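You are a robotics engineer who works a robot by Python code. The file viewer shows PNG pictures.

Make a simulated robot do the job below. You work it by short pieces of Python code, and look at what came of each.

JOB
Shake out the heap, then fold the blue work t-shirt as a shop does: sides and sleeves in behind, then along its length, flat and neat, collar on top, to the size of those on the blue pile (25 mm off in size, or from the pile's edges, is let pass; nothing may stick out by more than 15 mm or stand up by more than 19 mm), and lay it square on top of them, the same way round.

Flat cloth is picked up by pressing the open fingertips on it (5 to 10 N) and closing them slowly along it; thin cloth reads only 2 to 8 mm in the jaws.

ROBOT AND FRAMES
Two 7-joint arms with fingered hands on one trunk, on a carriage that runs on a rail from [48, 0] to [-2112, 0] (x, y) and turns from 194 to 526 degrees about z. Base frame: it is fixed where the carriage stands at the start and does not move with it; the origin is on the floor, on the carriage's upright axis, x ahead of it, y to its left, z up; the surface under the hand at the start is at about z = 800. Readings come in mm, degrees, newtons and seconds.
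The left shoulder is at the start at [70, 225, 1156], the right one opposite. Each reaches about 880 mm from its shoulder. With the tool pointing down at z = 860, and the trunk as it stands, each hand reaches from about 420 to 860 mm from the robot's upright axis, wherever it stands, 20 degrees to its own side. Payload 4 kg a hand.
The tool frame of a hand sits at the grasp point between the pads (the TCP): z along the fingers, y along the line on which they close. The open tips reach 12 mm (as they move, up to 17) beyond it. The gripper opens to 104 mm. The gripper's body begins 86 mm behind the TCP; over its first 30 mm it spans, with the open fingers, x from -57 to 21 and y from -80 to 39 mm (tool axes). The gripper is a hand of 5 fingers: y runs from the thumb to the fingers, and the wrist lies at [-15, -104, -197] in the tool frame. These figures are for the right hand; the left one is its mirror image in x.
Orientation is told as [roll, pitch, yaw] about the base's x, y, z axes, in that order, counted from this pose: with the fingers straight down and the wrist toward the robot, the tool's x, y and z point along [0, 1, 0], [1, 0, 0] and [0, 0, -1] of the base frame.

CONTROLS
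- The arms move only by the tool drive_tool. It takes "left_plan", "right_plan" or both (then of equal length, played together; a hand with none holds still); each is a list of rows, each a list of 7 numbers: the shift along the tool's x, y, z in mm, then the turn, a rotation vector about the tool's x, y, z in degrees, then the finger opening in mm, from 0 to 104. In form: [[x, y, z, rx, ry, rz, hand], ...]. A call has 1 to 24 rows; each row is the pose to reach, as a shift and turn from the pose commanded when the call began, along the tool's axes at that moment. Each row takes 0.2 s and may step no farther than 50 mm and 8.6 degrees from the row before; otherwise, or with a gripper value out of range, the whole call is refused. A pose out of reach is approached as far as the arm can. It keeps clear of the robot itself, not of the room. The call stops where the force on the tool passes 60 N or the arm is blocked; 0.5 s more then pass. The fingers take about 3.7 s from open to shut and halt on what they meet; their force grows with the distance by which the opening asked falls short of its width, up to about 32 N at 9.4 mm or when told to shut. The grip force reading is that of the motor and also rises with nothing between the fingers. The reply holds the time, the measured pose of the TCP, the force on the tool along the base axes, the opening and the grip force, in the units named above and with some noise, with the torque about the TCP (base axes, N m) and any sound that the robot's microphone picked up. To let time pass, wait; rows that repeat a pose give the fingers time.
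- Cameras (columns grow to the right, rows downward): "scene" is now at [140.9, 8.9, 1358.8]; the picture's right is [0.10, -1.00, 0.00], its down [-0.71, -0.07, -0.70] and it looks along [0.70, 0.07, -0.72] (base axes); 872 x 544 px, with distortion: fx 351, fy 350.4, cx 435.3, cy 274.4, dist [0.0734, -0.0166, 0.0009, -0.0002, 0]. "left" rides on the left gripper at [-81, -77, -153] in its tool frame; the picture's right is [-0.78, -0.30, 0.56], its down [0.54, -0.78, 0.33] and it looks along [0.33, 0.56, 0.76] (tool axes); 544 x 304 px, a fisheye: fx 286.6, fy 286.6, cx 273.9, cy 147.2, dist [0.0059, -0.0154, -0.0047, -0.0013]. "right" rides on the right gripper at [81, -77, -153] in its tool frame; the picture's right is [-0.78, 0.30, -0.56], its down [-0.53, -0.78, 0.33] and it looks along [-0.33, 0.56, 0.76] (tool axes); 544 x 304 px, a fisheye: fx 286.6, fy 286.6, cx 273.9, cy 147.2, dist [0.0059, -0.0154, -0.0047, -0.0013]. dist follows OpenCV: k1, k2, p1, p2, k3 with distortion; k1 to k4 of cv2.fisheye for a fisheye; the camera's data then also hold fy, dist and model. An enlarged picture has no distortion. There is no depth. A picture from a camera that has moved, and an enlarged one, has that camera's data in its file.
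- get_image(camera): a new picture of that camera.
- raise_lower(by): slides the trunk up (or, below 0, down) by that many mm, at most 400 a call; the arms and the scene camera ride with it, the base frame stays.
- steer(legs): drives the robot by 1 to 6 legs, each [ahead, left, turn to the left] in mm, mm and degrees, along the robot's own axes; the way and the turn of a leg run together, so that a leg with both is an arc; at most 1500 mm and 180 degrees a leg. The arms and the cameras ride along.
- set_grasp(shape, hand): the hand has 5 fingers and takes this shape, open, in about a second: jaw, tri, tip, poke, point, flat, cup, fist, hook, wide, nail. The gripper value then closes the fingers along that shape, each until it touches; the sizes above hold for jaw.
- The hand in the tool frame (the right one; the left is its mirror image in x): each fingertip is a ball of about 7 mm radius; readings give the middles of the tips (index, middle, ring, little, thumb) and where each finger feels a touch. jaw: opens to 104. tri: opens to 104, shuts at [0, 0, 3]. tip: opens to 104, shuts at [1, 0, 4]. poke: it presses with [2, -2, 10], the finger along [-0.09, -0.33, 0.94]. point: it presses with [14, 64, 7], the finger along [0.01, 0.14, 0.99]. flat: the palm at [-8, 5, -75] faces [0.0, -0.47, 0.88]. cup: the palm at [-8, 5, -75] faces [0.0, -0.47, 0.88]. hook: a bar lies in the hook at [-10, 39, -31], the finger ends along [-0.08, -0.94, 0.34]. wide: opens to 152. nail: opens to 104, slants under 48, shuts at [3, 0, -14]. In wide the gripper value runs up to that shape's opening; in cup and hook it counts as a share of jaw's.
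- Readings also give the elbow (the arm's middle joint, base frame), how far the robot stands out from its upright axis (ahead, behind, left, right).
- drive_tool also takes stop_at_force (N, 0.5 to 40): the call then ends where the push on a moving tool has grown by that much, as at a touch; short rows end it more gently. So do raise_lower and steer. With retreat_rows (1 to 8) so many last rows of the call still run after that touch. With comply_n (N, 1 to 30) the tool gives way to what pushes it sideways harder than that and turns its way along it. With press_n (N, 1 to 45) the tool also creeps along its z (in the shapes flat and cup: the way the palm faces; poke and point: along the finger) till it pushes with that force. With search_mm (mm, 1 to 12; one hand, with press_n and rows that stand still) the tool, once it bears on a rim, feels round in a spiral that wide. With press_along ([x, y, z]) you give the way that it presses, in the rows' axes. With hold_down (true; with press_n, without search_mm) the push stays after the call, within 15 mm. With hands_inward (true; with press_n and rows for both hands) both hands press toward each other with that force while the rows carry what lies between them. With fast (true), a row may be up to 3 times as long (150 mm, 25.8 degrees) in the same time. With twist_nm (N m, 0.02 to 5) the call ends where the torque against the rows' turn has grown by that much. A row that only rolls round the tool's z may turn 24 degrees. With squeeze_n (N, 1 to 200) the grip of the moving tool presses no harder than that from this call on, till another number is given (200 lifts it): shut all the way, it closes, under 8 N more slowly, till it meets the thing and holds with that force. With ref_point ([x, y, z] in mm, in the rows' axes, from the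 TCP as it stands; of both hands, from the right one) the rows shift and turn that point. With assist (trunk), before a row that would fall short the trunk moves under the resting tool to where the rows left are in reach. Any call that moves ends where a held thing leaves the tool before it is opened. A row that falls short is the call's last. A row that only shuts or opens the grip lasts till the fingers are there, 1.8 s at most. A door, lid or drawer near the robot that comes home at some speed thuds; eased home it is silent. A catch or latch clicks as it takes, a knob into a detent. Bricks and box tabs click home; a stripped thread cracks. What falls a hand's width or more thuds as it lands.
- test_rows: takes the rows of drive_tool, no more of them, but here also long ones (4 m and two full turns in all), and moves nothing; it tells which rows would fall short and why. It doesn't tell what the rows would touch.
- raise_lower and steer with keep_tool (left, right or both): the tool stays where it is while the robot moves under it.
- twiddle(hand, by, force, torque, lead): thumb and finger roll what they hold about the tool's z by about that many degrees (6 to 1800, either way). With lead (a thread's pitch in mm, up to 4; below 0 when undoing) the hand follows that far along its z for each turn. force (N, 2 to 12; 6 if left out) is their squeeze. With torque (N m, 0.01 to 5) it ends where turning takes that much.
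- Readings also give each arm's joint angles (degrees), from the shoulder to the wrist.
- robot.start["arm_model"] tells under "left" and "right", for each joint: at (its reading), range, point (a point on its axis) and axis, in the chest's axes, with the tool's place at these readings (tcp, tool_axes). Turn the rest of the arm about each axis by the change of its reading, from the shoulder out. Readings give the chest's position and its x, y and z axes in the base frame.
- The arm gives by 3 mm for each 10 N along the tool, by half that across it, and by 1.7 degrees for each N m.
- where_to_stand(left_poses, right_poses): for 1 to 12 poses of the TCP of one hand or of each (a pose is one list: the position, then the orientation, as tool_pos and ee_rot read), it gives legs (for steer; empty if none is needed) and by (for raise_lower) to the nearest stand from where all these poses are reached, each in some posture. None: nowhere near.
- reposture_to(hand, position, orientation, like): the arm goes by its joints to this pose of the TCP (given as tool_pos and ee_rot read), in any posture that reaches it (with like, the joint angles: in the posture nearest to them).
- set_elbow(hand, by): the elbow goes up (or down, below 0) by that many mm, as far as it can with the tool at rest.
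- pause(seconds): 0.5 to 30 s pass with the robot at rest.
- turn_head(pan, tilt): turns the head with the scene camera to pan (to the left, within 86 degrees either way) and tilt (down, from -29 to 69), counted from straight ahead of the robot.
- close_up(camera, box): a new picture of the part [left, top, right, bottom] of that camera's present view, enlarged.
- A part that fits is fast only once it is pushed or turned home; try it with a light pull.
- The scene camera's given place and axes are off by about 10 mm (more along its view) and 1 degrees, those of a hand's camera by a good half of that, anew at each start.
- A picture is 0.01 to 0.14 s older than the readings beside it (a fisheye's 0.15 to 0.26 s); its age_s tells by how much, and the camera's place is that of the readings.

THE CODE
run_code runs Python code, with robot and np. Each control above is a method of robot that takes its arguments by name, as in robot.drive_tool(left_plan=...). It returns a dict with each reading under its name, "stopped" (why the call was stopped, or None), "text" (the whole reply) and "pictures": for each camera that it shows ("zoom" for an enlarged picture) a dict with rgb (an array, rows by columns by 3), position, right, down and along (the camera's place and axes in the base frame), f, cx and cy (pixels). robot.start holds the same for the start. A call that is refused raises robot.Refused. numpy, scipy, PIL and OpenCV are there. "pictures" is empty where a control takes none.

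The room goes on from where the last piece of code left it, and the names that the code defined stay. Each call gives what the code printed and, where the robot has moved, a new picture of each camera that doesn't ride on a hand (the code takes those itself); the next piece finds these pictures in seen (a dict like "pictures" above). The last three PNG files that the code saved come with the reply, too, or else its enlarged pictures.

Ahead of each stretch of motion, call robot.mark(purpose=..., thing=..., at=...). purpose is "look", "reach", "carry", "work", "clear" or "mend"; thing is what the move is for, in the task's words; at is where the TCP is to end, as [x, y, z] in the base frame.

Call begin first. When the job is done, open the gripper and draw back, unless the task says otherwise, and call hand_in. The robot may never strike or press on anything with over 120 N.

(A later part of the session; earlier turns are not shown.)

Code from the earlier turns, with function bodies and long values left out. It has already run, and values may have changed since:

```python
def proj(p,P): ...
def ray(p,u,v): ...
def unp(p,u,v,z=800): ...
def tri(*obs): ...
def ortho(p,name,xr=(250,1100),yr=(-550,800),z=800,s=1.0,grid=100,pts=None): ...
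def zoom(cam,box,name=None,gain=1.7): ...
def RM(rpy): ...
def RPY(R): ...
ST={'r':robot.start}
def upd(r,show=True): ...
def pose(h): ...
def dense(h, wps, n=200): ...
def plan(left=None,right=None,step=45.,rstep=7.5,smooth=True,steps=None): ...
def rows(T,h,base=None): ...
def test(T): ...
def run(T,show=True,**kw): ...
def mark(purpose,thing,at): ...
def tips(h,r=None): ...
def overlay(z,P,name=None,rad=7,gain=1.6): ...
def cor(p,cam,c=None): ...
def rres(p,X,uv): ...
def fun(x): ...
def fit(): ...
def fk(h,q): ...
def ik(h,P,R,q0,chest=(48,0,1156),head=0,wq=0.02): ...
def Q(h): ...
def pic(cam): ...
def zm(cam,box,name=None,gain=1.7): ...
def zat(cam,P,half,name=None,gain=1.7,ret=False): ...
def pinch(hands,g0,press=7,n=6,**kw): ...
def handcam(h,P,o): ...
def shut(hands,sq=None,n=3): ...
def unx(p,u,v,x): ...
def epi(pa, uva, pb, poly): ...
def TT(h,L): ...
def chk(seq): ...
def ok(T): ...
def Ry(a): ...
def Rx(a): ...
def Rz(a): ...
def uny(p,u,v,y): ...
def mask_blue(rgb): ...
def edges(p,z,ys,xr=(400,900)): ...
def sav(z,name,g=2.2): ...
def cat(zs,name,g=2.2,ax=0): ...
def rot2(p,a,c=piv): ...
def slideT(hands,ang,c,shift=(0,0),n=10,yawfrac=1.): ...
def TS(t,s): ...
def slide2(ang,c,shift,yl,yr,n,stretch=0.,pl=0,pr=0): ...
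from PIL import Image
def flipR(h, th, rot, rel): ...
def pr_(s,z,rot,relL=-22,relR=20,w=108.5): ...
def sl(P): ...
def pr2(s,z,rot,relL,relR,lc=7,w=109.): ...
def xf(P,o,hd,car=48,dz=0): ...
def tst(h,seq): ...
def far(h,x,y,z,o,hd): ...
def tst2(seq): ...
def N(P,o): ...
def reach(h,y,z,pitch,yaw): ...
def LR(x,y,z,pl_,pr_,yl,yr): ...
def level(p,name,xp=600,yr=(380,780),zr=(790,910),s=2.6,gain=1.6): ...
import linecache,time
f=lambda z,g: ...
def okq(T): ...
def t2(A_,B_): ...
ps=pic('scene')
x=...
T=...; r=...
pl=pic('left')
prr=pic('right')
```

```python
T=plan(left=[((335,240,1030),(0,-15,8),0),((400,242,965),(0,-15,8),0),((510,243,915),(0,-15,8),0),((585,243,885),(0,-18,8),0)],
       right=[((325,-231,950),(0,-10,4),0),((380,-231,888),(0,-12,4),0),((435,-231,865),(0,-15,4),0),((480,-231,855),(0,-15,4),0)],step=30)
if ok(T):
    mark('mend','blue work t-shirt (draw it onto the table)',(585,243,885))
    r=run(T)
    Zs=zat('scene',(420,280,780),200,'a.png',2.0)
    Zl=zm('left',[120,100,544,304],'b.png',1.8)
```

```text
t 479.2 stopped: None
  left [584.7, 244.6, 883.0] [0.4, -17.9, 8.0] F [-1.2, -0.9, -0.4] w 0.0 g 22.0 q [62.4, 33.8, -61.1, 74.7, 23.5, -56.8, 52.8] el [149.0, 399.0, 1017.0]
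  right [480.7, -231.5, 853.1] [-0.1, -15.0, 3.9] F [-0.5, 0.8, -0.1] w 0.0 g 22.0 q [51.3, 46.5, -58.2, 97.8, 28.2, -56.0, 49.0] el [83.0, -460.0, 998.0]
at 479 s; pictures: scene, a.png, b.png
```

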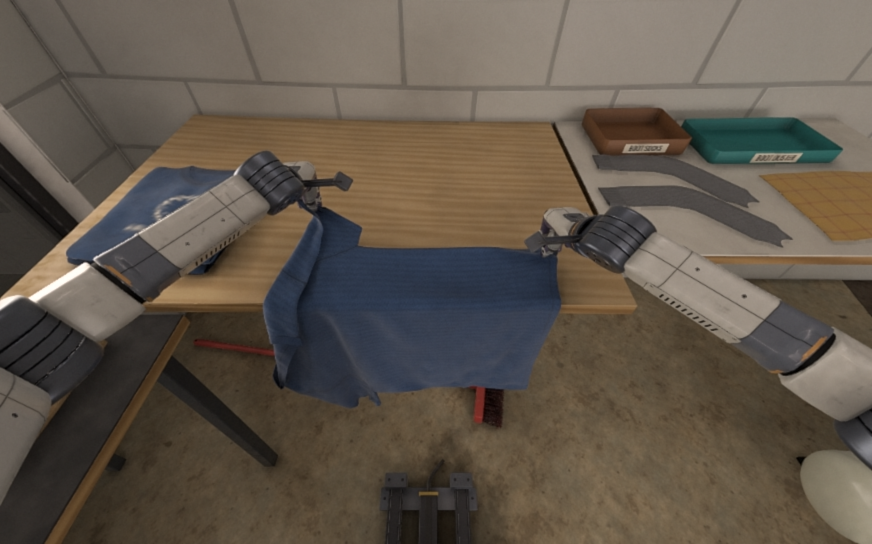

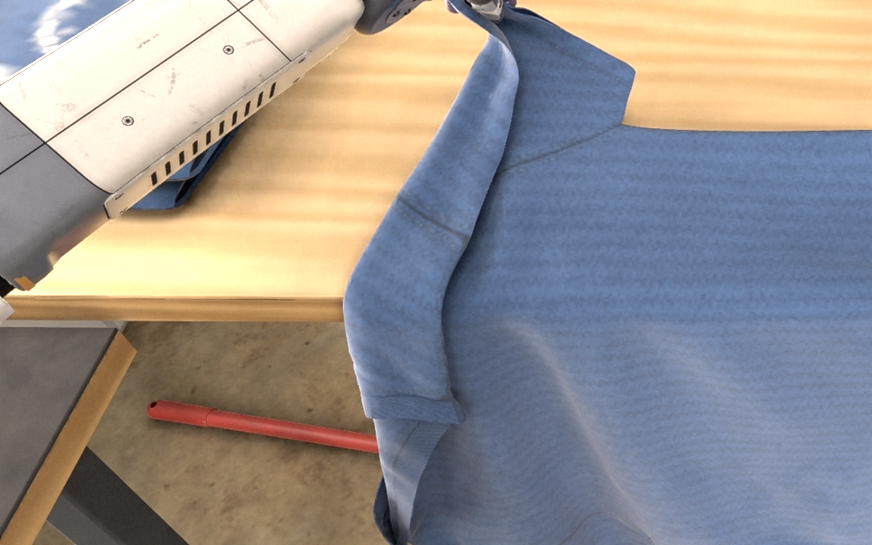

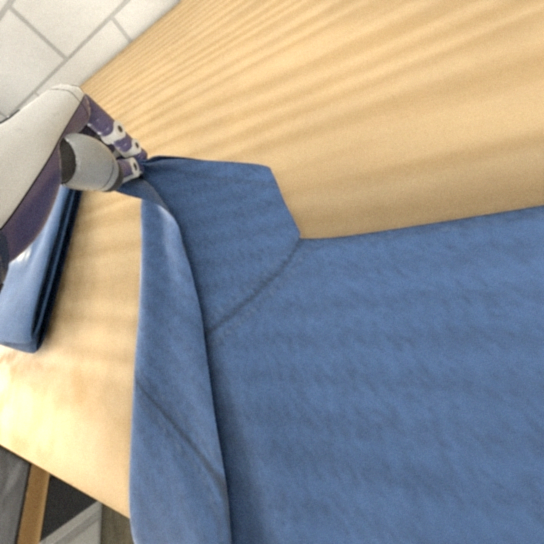

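```python
T=None
for x,p,yw in [(295,-30,-18),(305,-28,-18),(315,-25,-18)]:
    T_=plan(left=[((500,255,935),(0,-20,-2),0),((385,275,975),(0,p+3,yw+4),0),((x,290,975),(0,p,yw),0)],
            right=[((445,-222,910),(0,-15,2),0),((375,-205,975),(6,-15,0),0),((x,-190,1000),(12,-14,0),0)],step=28)
    if ok(T_): T=T_; print(x,p,yw); break
if T:
    mark('mend','blue work t-shirt (shoulder end fell inward)',(x,290,975))
    r=run(T); time.sleep(1.5)
    Zs=zat('scene',(300,300,740),220,'a.png',2.0)
    Zl=zm('left',[120,100,544,304],'b.png',1.8)
```

```text
295 -30 -18
t 483.3 stopped: None
  left [293.5, 289.6, 975.5] [-0.1, -30.2, -18.0] F [0.2, -0.5, -0.6] w 0.0 g 22.2 q [41.6, 96.4, -55.8, 137.9, 18.1, -26.6, 72.8] el [-120.0, 565.0, 1168.0]
  right [293.8, -190.5, 1001.5] [11.9, -13.9, -0.1] F [-0.2, 0.8, -0.7] w 0.0 g 22.3 q [53.8, 63.8, -45.7, 140.2, 45.3, -78.5, 70.0] el [24.0, -524.0, 1059.0]
at 485 s; pictures: scene, a.png, b.png
```

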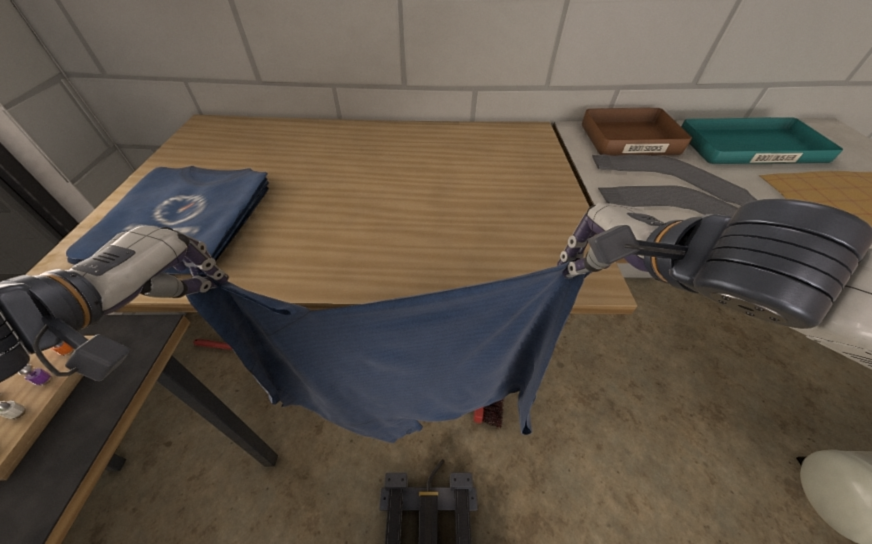

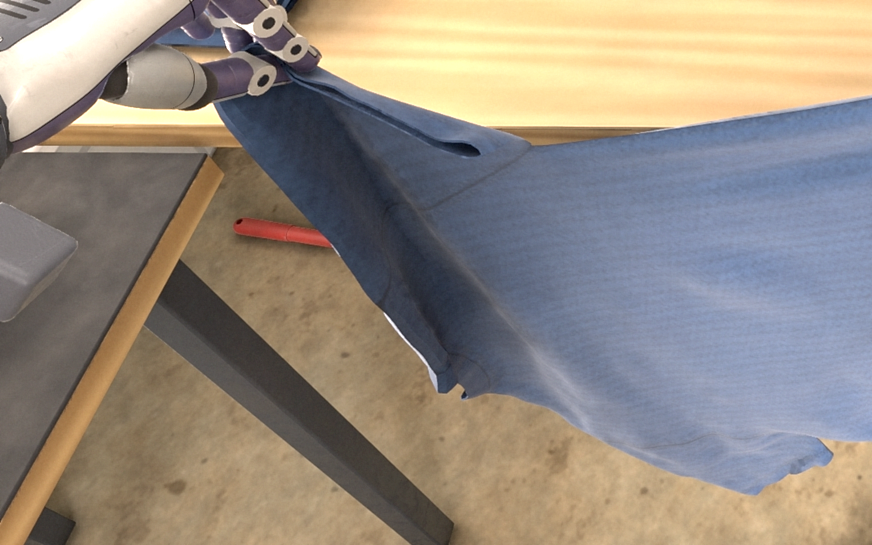

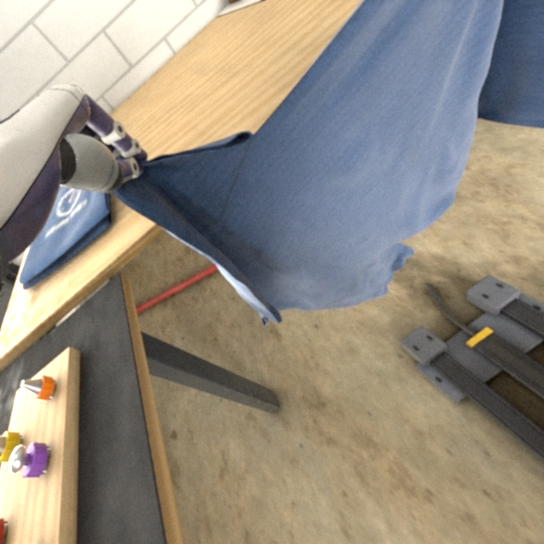

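```python
print(tri((Zs,442,390),(Zl,279,320)), tri((Zs,380,308),(Zl,217,263)), tri((Zs,466,397),(Zl,264,324)), tri((Zs,530,147),(Zl,256,135)), tri((Zs,757,494),(Zl,386,293)), tri((Zs,428,210),(Zl,219,222)))
Zr=zm('right',[0,60,330,304],'c.png',1.8)
Zs2=zm('scene',[440,230,680,460],'d.png',2.0)
```

```text
(array([254.38, 303.34, 646.43]), [0.1, 0.1]) (array([272.09, 307.43, 776.06]), [15.3, 15.3]) (array([308.22, 346.74, 495.  ]), [1.2, 1.2]) (array([286.47, 180.02, 906.58]), [1.5, 1.5]) (array([299.7 , 101.86, 252.07]), [0.5, 0.5]) (array([300.77, 270.68, 819.56]), [0.4, 0.4])
at 488 s; pictures: c.png, d.png
```

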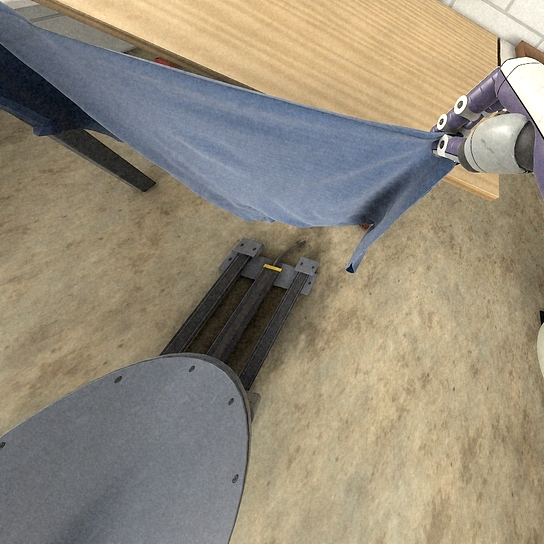

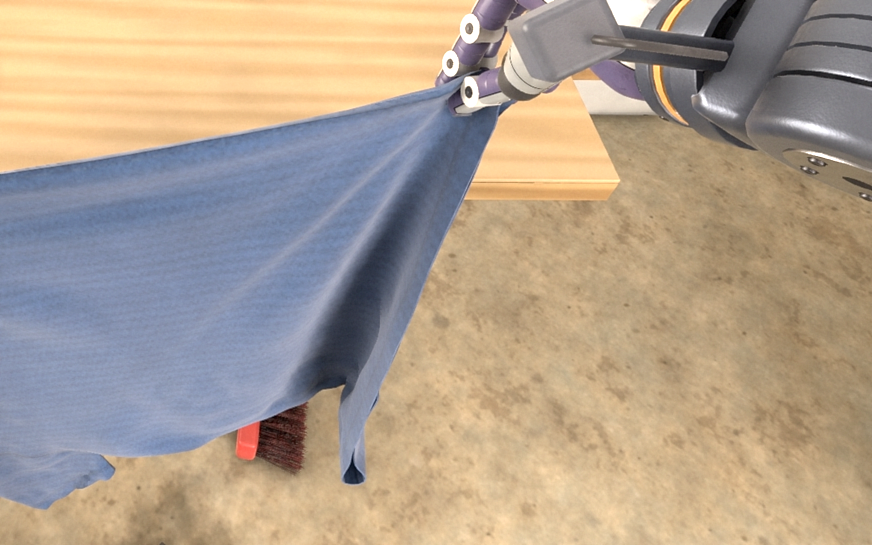

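```python
for yw,p,rl in [(-60,-25,0),(-50,-25,0),(-50,-15,0),(-45,-15,0),(-40,-15,0)]:
    T1=plan(left=[((292,310,915),Rx(18)@RM((0,p,yw)),0)],right=[((300,-130,1110),(30,-5,0),0)],step=30)
    T2=plan(left=[((292,310,915),Rx(18)@RM((0,p,yw)),0),((285,300,975),RM((0,p,yw)),0)],right=[((300,-130,1110),(30,-5,0),0),((290,-172,875),(0,-12,0),0)],step=30)
    print(yw,p,ok(T1),ok(T2))
print(Rx(18)@np.array([0,1,0.]))
```

```text
-60 -25 True True
-50 -25 True True
-50 -15 True True
-45 -15 True True
-40 -15 True True
[0.   0.95 0.31]
at 488 s; pictures: scene
```

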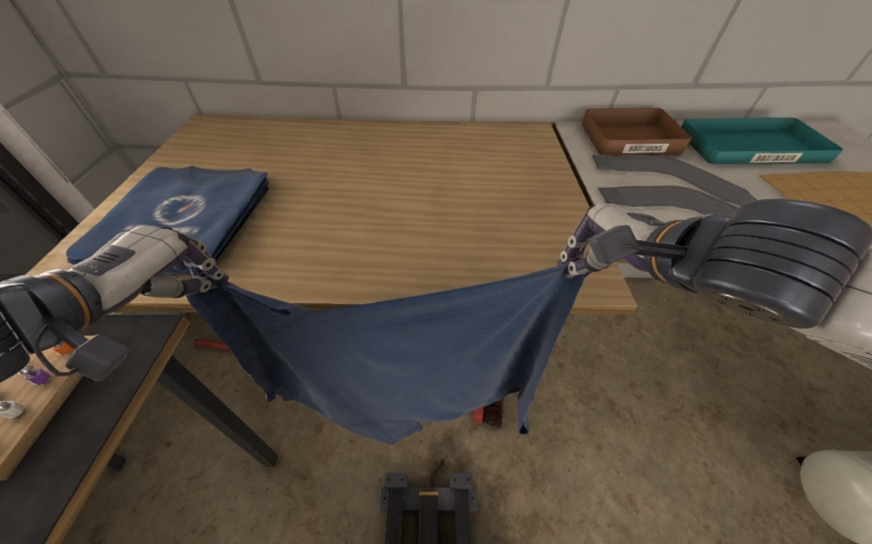

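```python
T=None
for rl,yw,p,rr in [(-15,-55,-22,-20),(-8,-55,-22,-15),(0,-55,-22,-10)]:
    T_=plan(left=[((292,310,925),Rx(rl)@RM((0,p,yw)),0)],right=[((305,-128,1125),(rr,-8,0),0)],step=30)
    if ok(T_): T=T_; print(rl,yw,p,rr); break
if T:
    mark('mend','blue work t-shirt (swing the collar end flat)',(292,310,925))
    r=run(T); time.sleep(1.0)
    Zs=zat('scene',(300,260,700),220,'a.png',2.0)
    Zl=zm('left',[120,100,544,304],'b.png',1.8)
```

```text
-15 -55 -22 -20
t 489.4 stopped: None
  left [292.3, 310.7, 925.5] [-10.4, -34.1, -50.1] F [0.2, -0.8, -0.2] w 0.0 g 22.2 q [-32.5, 106.3, -1.0, 104.9, 21.5, 40.4, 63.9] el [-46.0, 551.0, 1214.0]
  right [305.4, -129.3, 1125.5] [-19.9, -7.9, 0.2] F [-0.1, 0.4, -0.6] w 0.0 g 21.5 q [105.8, 32.0, -76.6, 120.7, 63.7, -115.0, 70.5] el [171.0, -389.0, 1230.0]
at 491 s; pictures: scene, a.png, b.png
```

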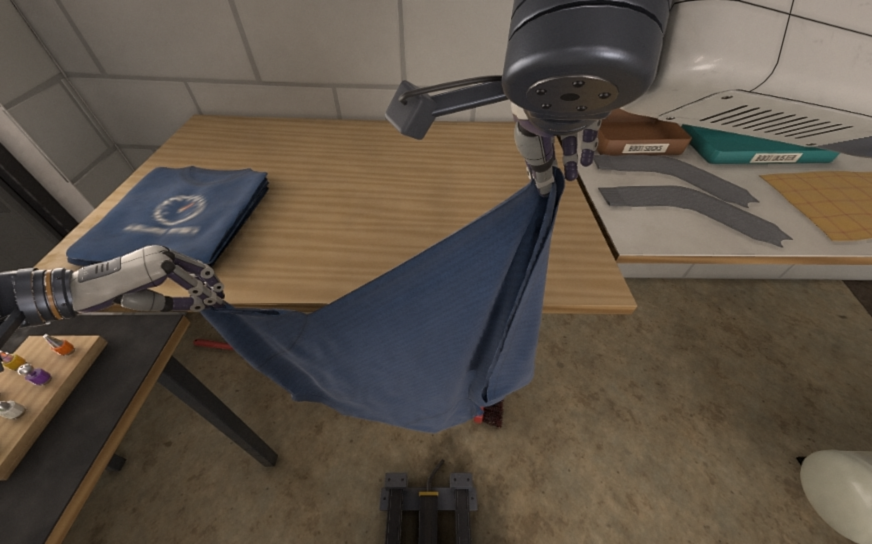

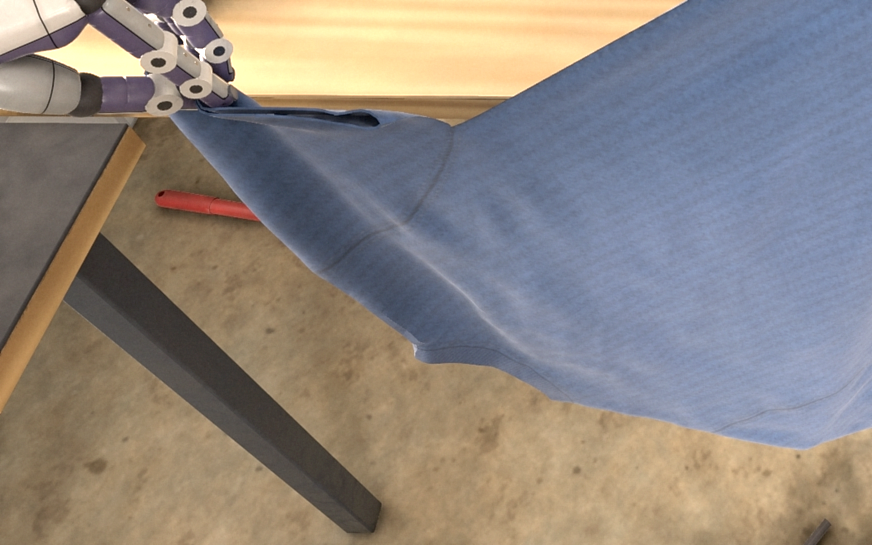

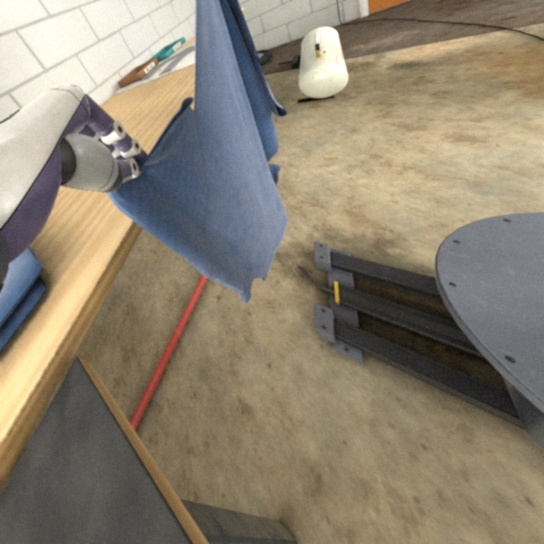

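```python
print(tri((Zs,417,358),(Zl,248,302)),tri((Zs,320,275),(Zl,205,277)))
LW=[((345,375,915),Rx(-15)@RM((0,-22,-45)),0),((400,385,892),Rx(-15)@RM((0,-22,-35)),0),((468,335,850),Rx(-6)@RM((0,-22,-25)),0),((515,280,843),RM((0,-22,-18)),0),((560,222,843),RM((0,-22,-8)),0)]
RW=[((325,-65,1115),(-20,-8,0),0),((338,-58,1075),(-16,-8,0),0),((340,-110,985),(-10,-10,0),0),((358,-168,915),(-4,-12,0),0),((388,-228,858),(0,-14,0),0)]
print([round(np.linalg.norm(np.array(a[0])-np.array(b[0]))) for a,b in zip(LW,RW)])
T=plan(left=LW,right=RW,step=24,rstep=6)
if ok(T):
    mark('mend','blue work t-shirt (draw it onto the table)',(560,222,843))
    r=run(T)
    Zs=zat('scene',(420,300,780),200,'a.png',2.0)
    Zl=zm('left',[120,100,544,304],'b.png',1.8)
    Zs2=zm('scene',[440,230,680,460],'d.png',2.0)
```

```text
(array([284.51, 292.66, 590.29]), [0.4, 0.4]) (array([291.01, 322.72, 723.93]), [3.8, 3.8])
[484, 483, 482, 480, 482]
left hand would fall short: row 16, 17, 18, 19, 20 (row 16: joint 1, 2 at its end (1 is at the shoulder); short by 17.0 mm and 2.0 degrees; another posture of the arm reaches the last pose; with assist the robot looks for a place from which the rows are in rea
at 491 s; pictures: scene
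```

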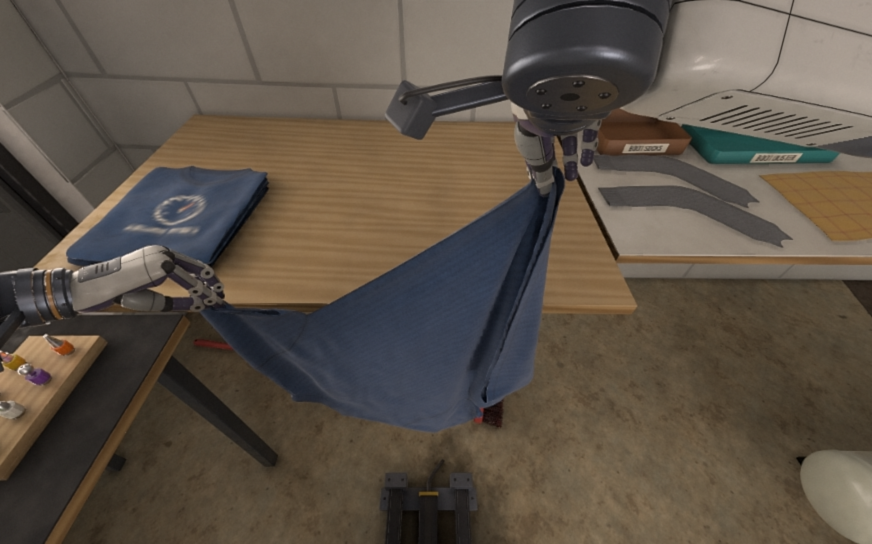

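```python
RW=[((325,-85,1120),(-20,-8,0),0),((338,-58,1075),(-16,-8,0),0),((340,-110,985),(-10,-10,0),0),((358,-168,915),(-4,-12,0),0),((388,-228,858),(0,-14,0),0)]
for nm,os_ in dict(a=[(-10,-25,-20),(-10,-22,-15),(-4,-22,-12),(0,-22,-10),(0,-22,-5)],b=[(-5,-30,-15),(-5,-25,-5),(0,-22,-5),(0,-22,-5),(0,-22,0)],c=[(0,-35,-10),(0,-30,0),(0,-25,0),(0,-22,0),(0,-22,0)],d=[(-15,-15,-30),(-15,-15,-25),(-6,-15,-20),(0,-15,-18),(0,-15,-10)]).items():
    LW=[(p,o,0) for p,o in zip([(325,355,920),(400,385,892),(468,335,850),(515,280,843),(560,222,843)],os_)]
    T=plan(left=LW,right=RW,step=24,rstep=6); print(nm,len(T['left']),ok(T))
print(robot.start['arm_model']['left'])
```

```text
left hand would fall short: row 19, 20, 21, 22, 23 (row 19: joint 1, 2 at its end (1 is at the shoulder); short by 13.0 mm and 1.0 degrees; another posture of the arm reaches the last pose; with assist the robot looks for a place from which the rows are in rea
a 23 False
b 24 True
left hand would fall short: row 17, 18, 19, 20, 21, 22, 23, 24 (row 17: joint 2, 5 at its end (1 is at the shoulder); short by 10.0 mm and 1.0 degrees; another posture of the arm reaches the last pose; with assist the robot looks for a place from which the row
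c 25 False
left hand would fall short: row 18, 19, 20, 21, 22 (row 18: joint 1, 2 at its end (1 is at the shoulder); short by 10.0 mm and 1.0 degrees; another posture of the arm reaches the last pose; with assist the robot looks for a place from which the rows are in rea
d 22 False
{'at': [62.48, 53.83, -36.7, 112.66, 57.96, -96.9, 39.88], 'range': [[-66.0, 170.0], [-23.0, 147.0], [-147.0, 147.0], [2.0, 144.0], [-164.0, 164.0], [-115.0, 115.0], [-172.0, 172.0]], 'point': [[70.0, 155.0, 0.0], [70.0, 225.0, 0.0], [123.4, 307.3, -27.8], [263.9, 492.4, -82.9], [334.5, 439.4, -27.3], [450.9, 300.9, 93.5], [484.1, 300.9, 49.7]], 'axis': [[0.0, -1.0, 0.0], [0.462, 0.0, 0.8869], [-0.5234, -0.8073, 0.2727], [0.2979, -0.4732, -0.8291], [-0.535, 0.6365, -0.5555], [-0.5121, -0.7673, -0.386], [-0.6028, 0.0009, 0.7979]], 'slides': [False, False, False, False, False, False, False], 'tcp': [555.6, 285.7, -103.6], 'tool_axes': [[0.0006, 1.0, -0.0007], [1.0, -0.0006, 0.0013], [0.0013, -0.0007, -1.0]]}
at 491 s; pictures: scene
```

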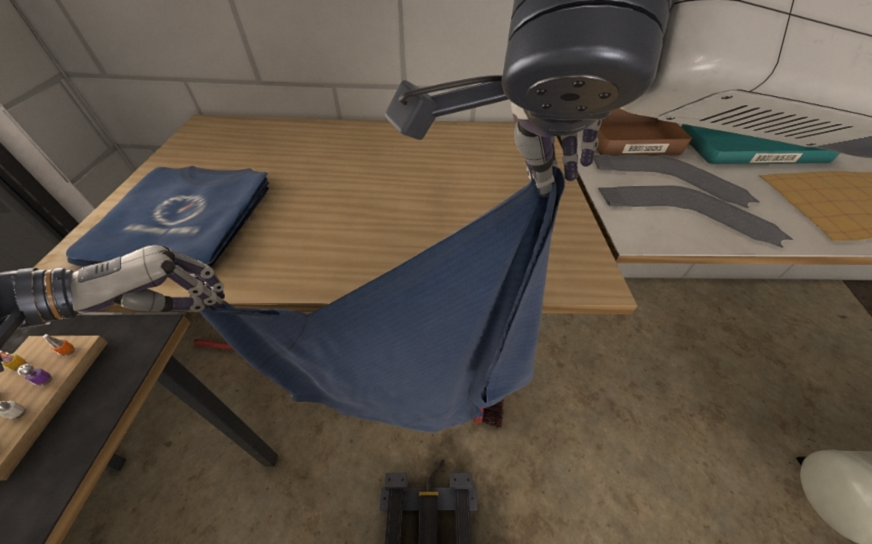

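```python
mark('mend','blue work t-shirt (draw it onto the table)',(560,222,843))
r=upd(robot.set_elbow(hand='left',by=-130)); print(r['text'][:200])
LW=[((345,375,915),Rx(-15)@RM((0,-22,-42)),0),((400,385,892),Rx(-15)@RM((0,-22,-30)),0),((468,335,850),Rx(-6)@RM((0,-22,-20)),0),((515,280,843),RM((0,-22,-14)),0),((560,222,843),RM((0,-22,-6)),0)]
RW=[((325,-65,1115),(-20,-8,0),0),((338,-58,1075),(-16,-8,0),0),((340,-110,985),(-10,-10,0),0),((358,-168,915),(-4,-12,0),0),((388,-228,858),(0,-14,0),0)]
T=plan(left=LW,right=RW,step=24,rstep=6); print(ok(T))
```

```text
t 492.9 stopped: None
  left [292.2, 310.7, 925.2] [-10.3, -34.0, -50.0] F [0.0, -0.8, -0.4] w 0.0 g 21.7 q [-51.1, 93.0, 28.8, 105.1, -6.1, 38.2, 86.3] el [-81.0, 564.0, 1147.0]
  right [305.5, -128.6, 1125.3] [-19.8, -8.0, 0.2] F [-0.2, 0.2, -0.5] w 0.0 g 21.9 q [105.3, 31.9, -76.0, 120.8, 63.3, -115.3, 70.3] el [172.0, -389.0, 1227.0]
time: 492.9
left_tool_pos: [292.2, 310.7, 925.2]
left_ee_rot: [-10.3, -34.0, -50.0]
left_wrist_force: [0.0, -0.8, -0.4]
left_moment: [0.0, -0.04, -0.01]
left_gripper_width: 0.0
left_grasp_force: 21.7

left hand would fall short: row 16, 17, 18, 19, 20 (row 16: joint 1, 2 at its end (1 is at the shoulder); short by 14.0 mm and 2.0 degrees; another posture of the arm reaches the last pose; with assist the robot looks for a place from which the rows are in rea
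False
at 493 s; pictures: scene
```

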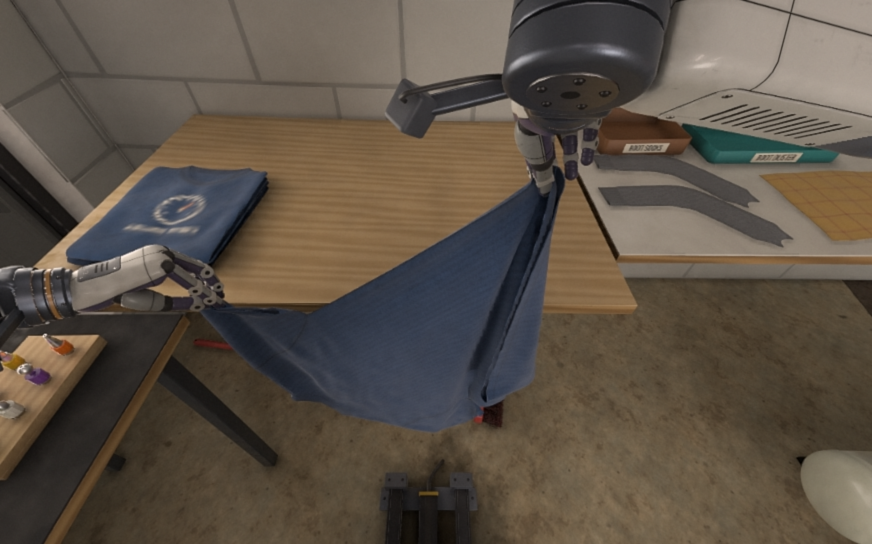

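```python
ch=np.array(ST['r']['chest position'],float); hd=ST['r']['robot x, y, heading'][2]
q0=Q('left'); P0,R0_=pose('left'); PRr=pose('right')[0]
for P,R in [(P0,R0_),((310,320,922),Rx(-15)@RM((0,-22,-42))),((315,318,922),Rx(-12)@RM((0,-22,-30)))]:
  for g in ([30,86,-50,105,0,35,80],[60,84,-80,105,0,30,80],[10,88,-30,105,0,35,80]):
    q,e,er,pp=ik('left',P,R,np.array(g,float),ch,hd)
    path=np.array([Rz(hd)@fk('left',q0*(1-s)+q*s)[0]+ch for s in np.linspace(0,1,9)])
    print(np.round(P),q.round(),round(e,1),round(er,1),'dist',np.linalg.norm(path-PRr,axis=1).round(),'x',path[:,0].round().max(),'z',path[:,2].round().min())
```

```text
[292. 311. 925.] [ 32.  88. -51. 105. -15.  39.  93.] 0.0 0.0 dist [485. 490. 493. 495. 496. 494. 492. 488. 483.] x 292.0 z 925.0
[292. 311. 925.] [ 61.  88. -81. 105. -12.  39.  91.] 0.0 0.0 dist [485. 490. 495. 497. 497. 495. 492. 487. 483.] x 292.0 z 925.0
[292. 311. 925.] [ 14.  87. -32. 105. -17.  39.  95.] 0.0 0.0 dist [485. 489. 493. 494. 495. 494. 492. 488. 483.] x 292.0 z 925.0
[310 320 922] [ 30.  90. -50. 109. -15.  25. 100.] 0.0 0.0 dist [485. 489. 492. 495. 497. 497. 497. 495. 493.] x 310.0 z 922.0
[310 320 922] [ 60.  90. -80. 109. -14.  25. 100.] 0.0 0.0 dist [485. 490. 494. 498. 499. 499. 498. 496. 493.] x 310.0 z 922.0
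[310 320 922] [ 10.  90. -31. 109. -15.  25. 100.] 0.0 0.0 dist [485. 488. 491. 493. 495. 496. 495. 494. 493.] x 310.0 z 922.0
[315 318 922] [-10.  98. -14. 117.  -0.   7.  94.] 0.0 0.0 dist [485. 481. 479. 478. 478. 479. 482. 486. 491.] x 315.0 z 922.0
[315 318 922] [ 54.  92. -73. 117. -51.  10. 141.] 0.0 0.0 dist [485. 492. 498. 503. 505. 506. 504. 499. 491.] x 315.0 z 906.0
[315 318 922] [-11.  98. -14. 117.   4.   7.  90.] 0.0 0.0 dist [485. 480. 478. 476. 476. 478. 481. 485. 491.] x 315.0 z 922.0
at 493 s; pictures: none, as the robot has not moved
```

```python
Pt=[297.,293.,930.]; ot=[-10.,-34.,-50.]
q,e,er,pp=ik('left',Pt,RM(ot),np.array([55,86,-75,105,-10,39,90.]),ch,hd); print(q.round(),e)
r=upd(robot.reposture_to(hand='left',position=Pt,orientation=ot,like=[float(a) for a in q]))
T=plan(left=LW,right=RW,step=24,rstep=6)
if ok(T):
    r=run(T)
    Zs=zat('scene',(420,300,780),200,'a.png',2.0)
    Zl=zm('left',[120,100,544,304],'b.png',1.8)
    Zs2=zm('scene',[440,230,680,460],'d.png',2.0)
```

```text
[ 56.  87. -75. 107. -15.  36.  95.] 0.0010991540603633783
t 498.5 stopped: None
  left [295.2, 294.1, 930.5] [-10.0, -34.4, -49.5] F [-0.2, 0.0, -0.2] w 0.0 g 22.0 q [-67.6, 93.1, 45.8, 107.6, -7.1, 34.5, 87.4] el [-78.0, 564.0, 1147.0]
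  right [305.5, -128.6, 1125.3] [-19.8, -8.0, 0.2] F [0.0, 0.1, -0.5] w 0.0 g 21.7 q [104.6, 31.9, -75.9, 121.1, 62.7, -115.5, 70.4] el [173.0, -389.0, 1227.0]
left hand would fall short: row 17, 18, 19, 20, 21 (row 17: joint 1, 2 at its end (1 is at the shoulder); short by 19.0 mm and 2.0 degrees; another posture of the arm reaches the last pose; with assist the robot looks for a place from which the rows are in rea
at 499 s; pictures: scene
```

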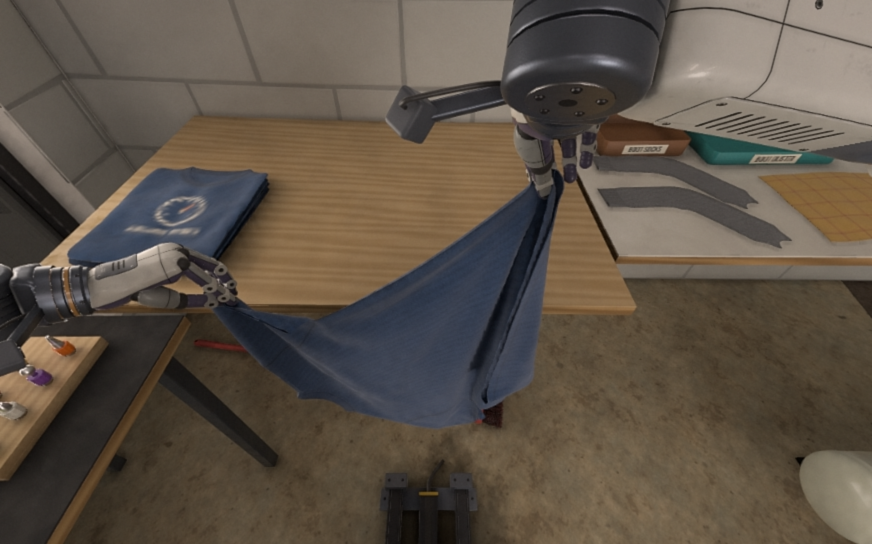

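```python
print(r['text'][-900:])
def tl(W,step=24,rstep=6):
    T=plan(left=W,step=step,rstep=rstep); n=len(T['left']); idx=np.unique(np.linspace(0,n-1,min(n,24)).round().astype(int))
    return robot.test_rows(left_plan=rows([T['left'][i] for i in idx],'left'))['text'].split('\n')[0][:150]
far=[((468,335,850),(0,-22,-5),0),((560,222,843),(0,-22,0),0),((660,222,850),(0,-35,0),0)]
for nm,W in dict(a=[((294,290,960),(0,-30,-18),0)],b=[((294,300,930),(0,-40,-10),0)],c=[((294,310,925),(0,-45,-30),0),((300,320,920),(0,-40,0),0)],d=[((294,310,925),(10,-30,-10),0)],e=[((294,310,925),(0,-25,15),0)],f=[((294,310,900),(0,-45,0),0)]).items():
    print(nm,tl(W+[((400,385,892),(0,-25,-5),0)]+far))
```

```text
left_fingertips: [[-6.5, 0.2, 2.9], [12.9, 2.1, 5.1], [26.3, 0.1, -0.5], [42.8, 1.6, -12.0], [3.2, -4.9, 3.6]]
left_joint angles: [-67.6, 93.1, 45.8, 107.6, -7.1, 34.5, 87.4]
left_elbow: [-78.0, 564.0, 1147.0]
right_tool_pos: [305.5, -128.6, 1125.3]
right_ee_rot: [-19.8, -8.0, 0.2]
right_wrist_force: [0.0, 0.1, -0.5]
right_moment: [0.03, 0.02, 0.01]
right_gripper_width: 0.0
right_grasp_force: 21.7
right_shape: jaw
right_fingertips: [[6.4, 3.7, 5.4], [-8.3, 3.3, 4.5], [-27.0, -0.6, 0.1], [-43.2, 2.2, -12.4], [0.4, -6.3, 4.4]]
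right_joint angles: [104.6, 31.9, -75.9, 121.1, 62.7, -115.5, 70.4]
right_elbow: [173.0, -389.0, 1227.0]
trunk travel left (down, up): [-642.0, 298.0]
robot x, y, heading: [-184.9, 1.5, 0.1]
stands out: [530.0, 2150.0, 630.0, 460.0]
chest position: [-184.6, 0.0, 1147.4]
chest axes: [[1.0, -0.0015, 0.0], [0.0015, 1.0, 0.0], [0.0, 0.0, 1.0]]
head pan, tilt: [0.1, 48.0]
a every row is in reach
b left hand would fall short: row 17, 18, 19, 20, 21, 22, 23, 24 (row 17: joint 1, 2 at its end (1 is at the shoulder); short by 10.0 mm and 0.0 degrees
c every row is in reach
d every row is in reach
e every row is in reach
f every row is in reach
at 500 s; pictures: scene
```

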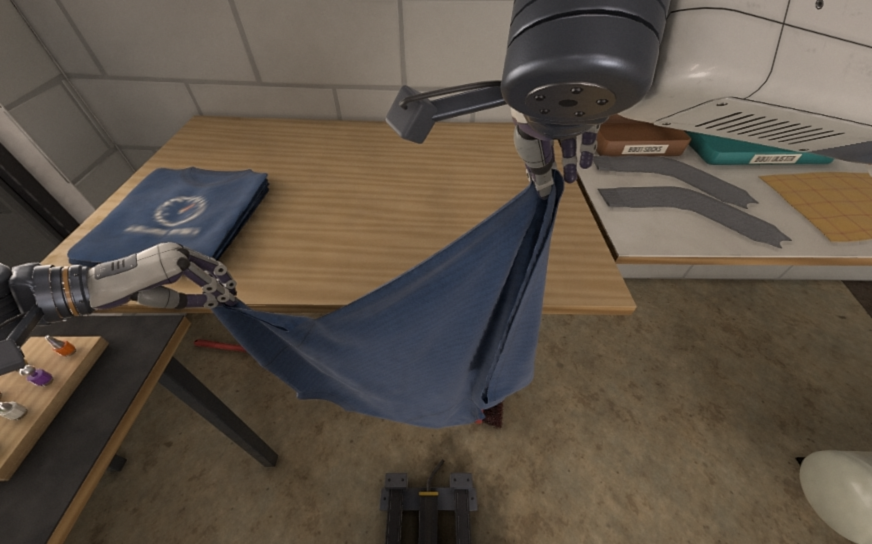

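```python
LW=[((300,312,902),(0,-44,-2),0),((335,370,900),(-4,-38,-2),0),((385,390,893),(-8,-28,-5),0),((468,335,850),(-4,-24,-8),0),((515,280,843),(0,-22,-8),0),((560,222,843),(0,-22,-4),0)]
RW=[((305,-125,1105),(-18,-8,0),0),((320,-68,1102),(-18,-8,0),0),((338,-52,1080),(-16,-8,0),0),((340,-110,985),(-10,-10,0),0),((358,-168,915),(-4,-12,0),0),((388,-228,858),(0,-14,0),0)]
print([round(np.linalg.norm(np.array(a[0])-np.array(b[0]))) for a,b in zip(LW,RW)])
if ok(plan(left=LW,right=RW,step=24,rstep=6)):
    T=plan(left=LW[:2],right=RW[:2],step=24,rstep=6)
    r=run(T)
    Zs=zat('scene',(340,330,740),220,'a.png',2.0)
    print(ok(plan(left=LW[2:]+[((660,222,850),(0,-35,0),0)],right=RW[2:]+[((500,-228,850),(0,-20,0),0)],step=24,rstep=6)))
```

```text
[482, 483, 482, 482, 480, 482]
t 503.2 stopped: None
  left [336.8, 369.3, 899.7] [-3.4, -37.8, -2.9] F [0.1, -0.7, -0.6] w 0.0 g 22.0 q [-28.2, 71.0, 7.9, 123.9, -6.4, -24.7, 77.8] el [-148.0, 547.0, 1042.0]
  right [321.0, -67.9, 1101.9] [-17.7, -7.9, -0.4] F [0.0, 0.3, -0.5] w 0.0 g 22.2 q [116.8, 23.1, -93.8, 114.6, 69.7, -101.5, 82.0] el [171.0, -341.0, 1290.0]
True
at 504 s; pictures: scene, a.png
```

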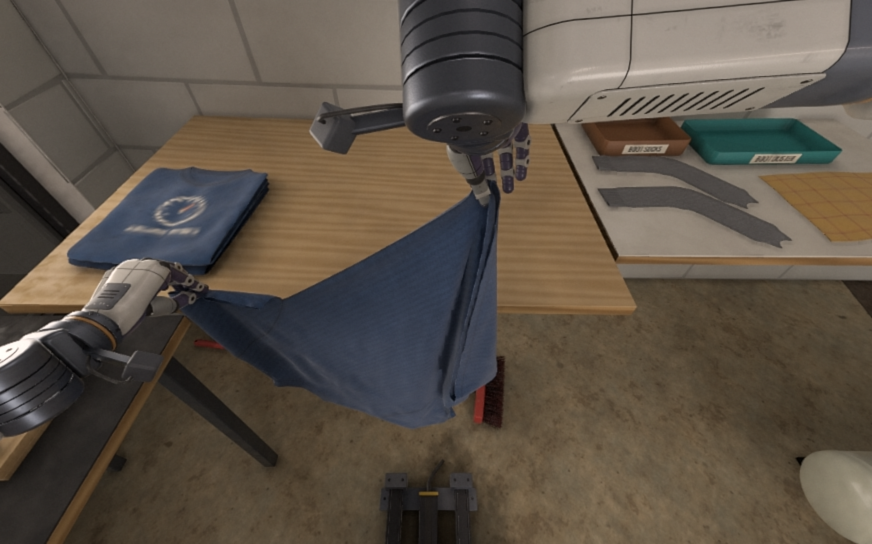

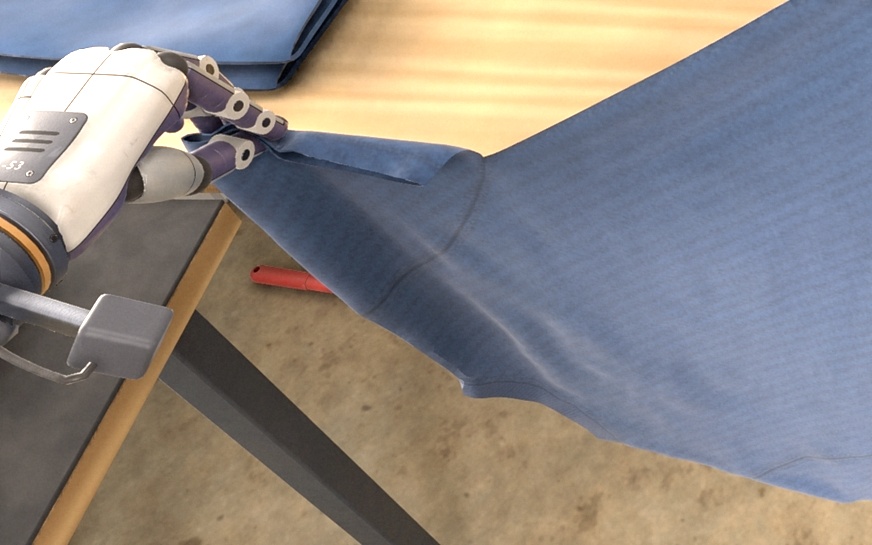

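```python
T=plan(left=LW[2:],right=RW[2:],step=22,rstep=6)
if ok(T):
    r=run(T)
    Zs=zat('scene',(420,300,780),200,'a.png',2.0)
    Zl=zm('left',[120,100,544,304],'b.png',1.8)
    Zs2=zm('scene',[440,230,680,460],'d.png',2.0)
```

```text
t 511.2 stopped: None
  left [560.8, 222.3, 843.4] [-0.2, -21.9, -3.7] F [-0.9, -0.2, -0.4] w 0.0 g 22.3 q [46.6, 32.8, -45.8, 80.0, 20.1, -46.5, 37.8] el [109.0, 396.0, 956.0]
  right [389.2, -228.8, 859.0] [-0.2, -14.0, 0.3] F [-0.1, 0.7, 0.4] w 0.0 g 22.1 q [90.7, 56.7, -113.9, 117.7, 22.9, -56.2, 90.1] el [86.0, -500.0, 1142.0]
at 512 s; pictures: scene, a.png, b.png, d.png
```

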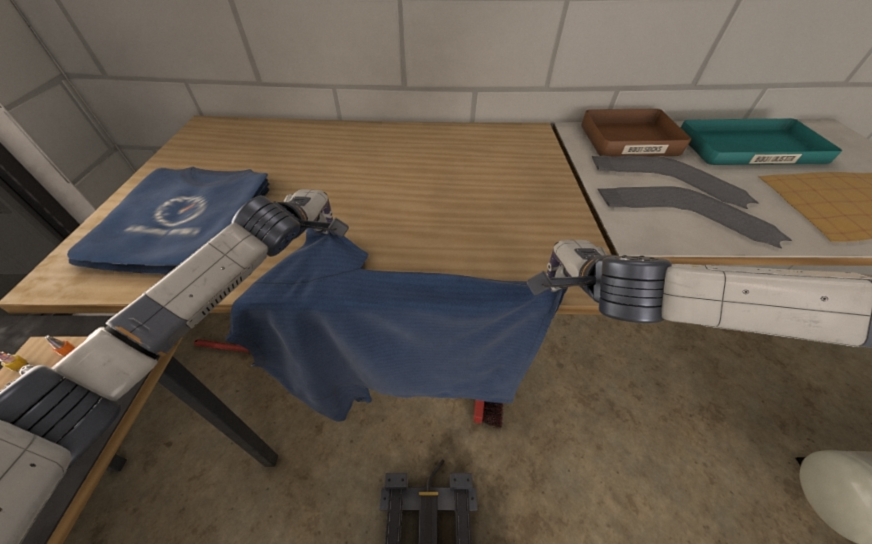

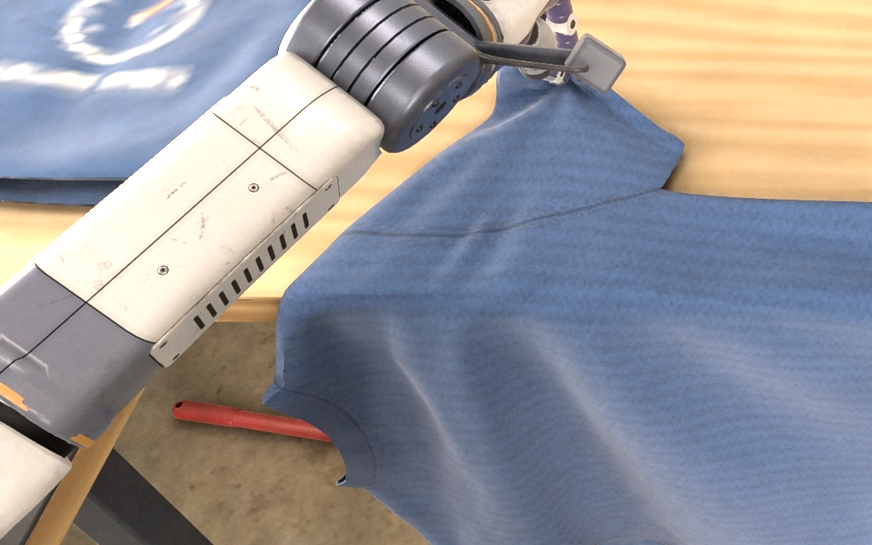

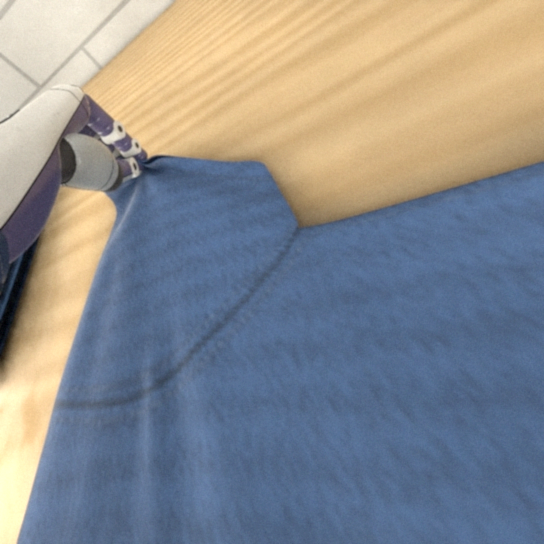

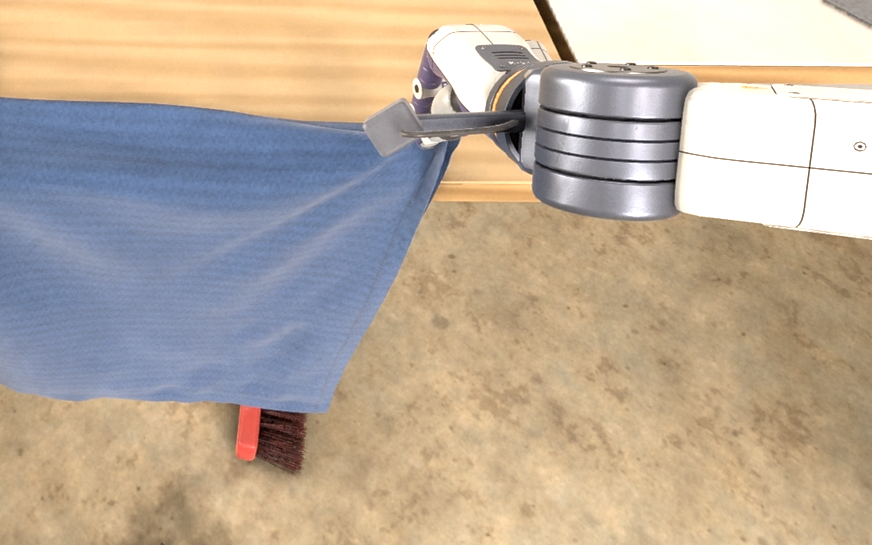

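```python
print('neck tip',tri((Zs,265,402),(Zs,265,402))[0] if 0 else unx(Zs,265,402,368),'edge',unp(Zs,283,296,803))
T=plan(left=[((600,200,841),(0,-28,-4),0),((640,186,840),(0,-34,-2),0)],right=[((455,-255,842),(0,-18,0),0),((510,-277,836),(0,-24,0),0)],step=20,rstep=5)
if ok(T):
    mark('mend','blue work t-shirt (draw it onto the table)',(886,115,840))
    r=run(T)
    S1=pic('scene'); Zs=zat('scene',(420,340,790),160,'a.png',2.0)
```

```text
neck tip [368.   418.74 700.96] edge [382.34 370.44 803.  ]
t 514.3 stopped: None
  left [640.0, 185.9, 840.5] [-0.3, -33.9, -1.8] F [-1.2, -0.5, -0.4] w 0.0 g 21.7 q [49.1, 18.1, -41.4, 59.0, -0.7, -29.6, 44.7] el [143.0, 318.0, 945.0]
  right [509.5, -277.1, 835.7] [-0.1, -23.8, 0.0] F [-0.4, 0.3, 0.4] w 0.0 g 22.3 q [82.2, 50.8, -109.2, 92.1, 9.9, -38.8, 94.2] el [111.0, -477.0, 1111.0]
at 515 s; pictures: scene, a.png
```

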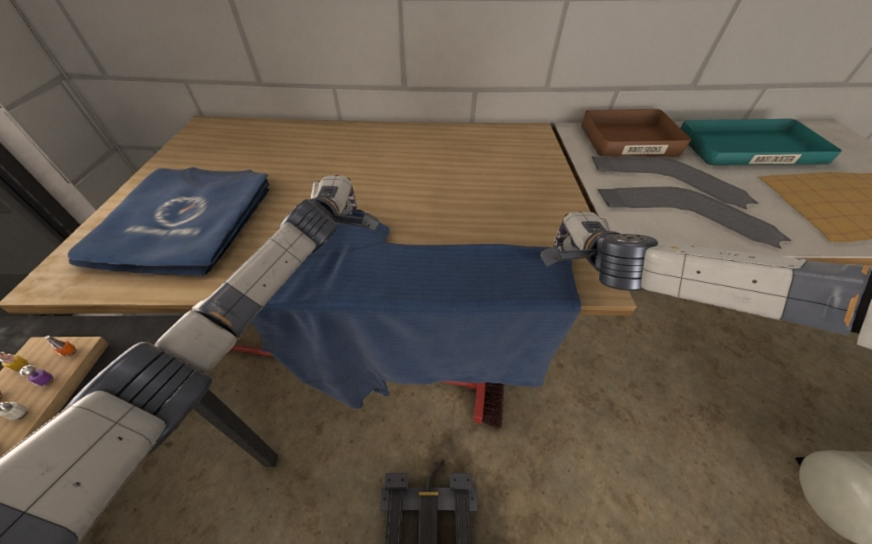

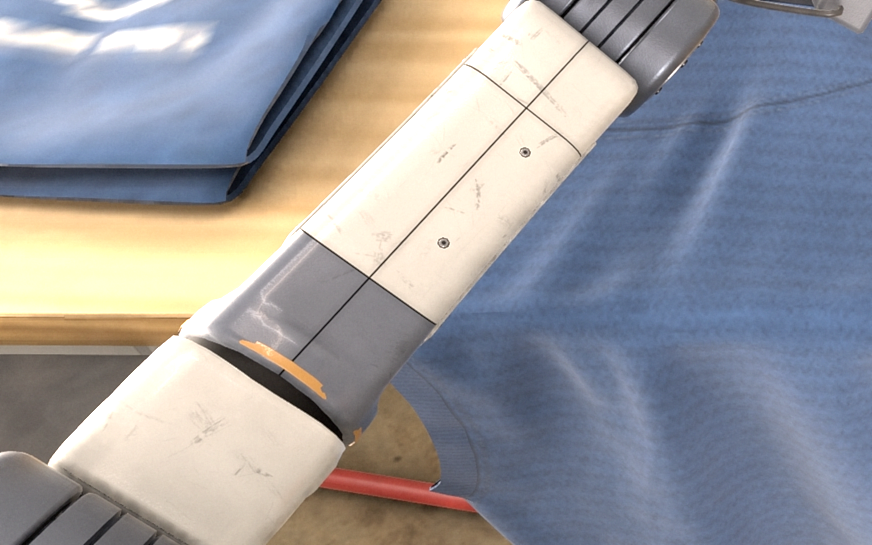

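```python
r=upd(robot.steer(legs=[[232,10,-5]])); print(r['robot x, y, heading'],r['chest position'])
S1=pic('scene'); ortho(S1,'o.png',xr=(280,1100),yr=(-450,600),z=802,s=1.1)
```

```text
t 517.7 stopped: None
  left [884.8, 114.5, 840.6] [-0.3, -34.0, -6.7] F [-0.2, -0.2, 0.0] w 0.0 g 21.9 q [48.9, 18.1, -41.4, 59.0, -0.9, -29.6, 44.8] el [401.0, 288.0, 945.0]
  right [715.5, -335.7, 837.0] [-0.1, -24.1, -4.9] F [-0.5, 0.0, 0.1] w 0.0 g 22.1 q [82.0, 50.9, -109.0, 92.3, 9.5, -39.0, 94.4] el [302.0, -501.0, 1110.0]
[47.8, 1.0, -5.1] [47.1, -0.2, 1148.2]
at 518 s; pictures: scene, o.png
```

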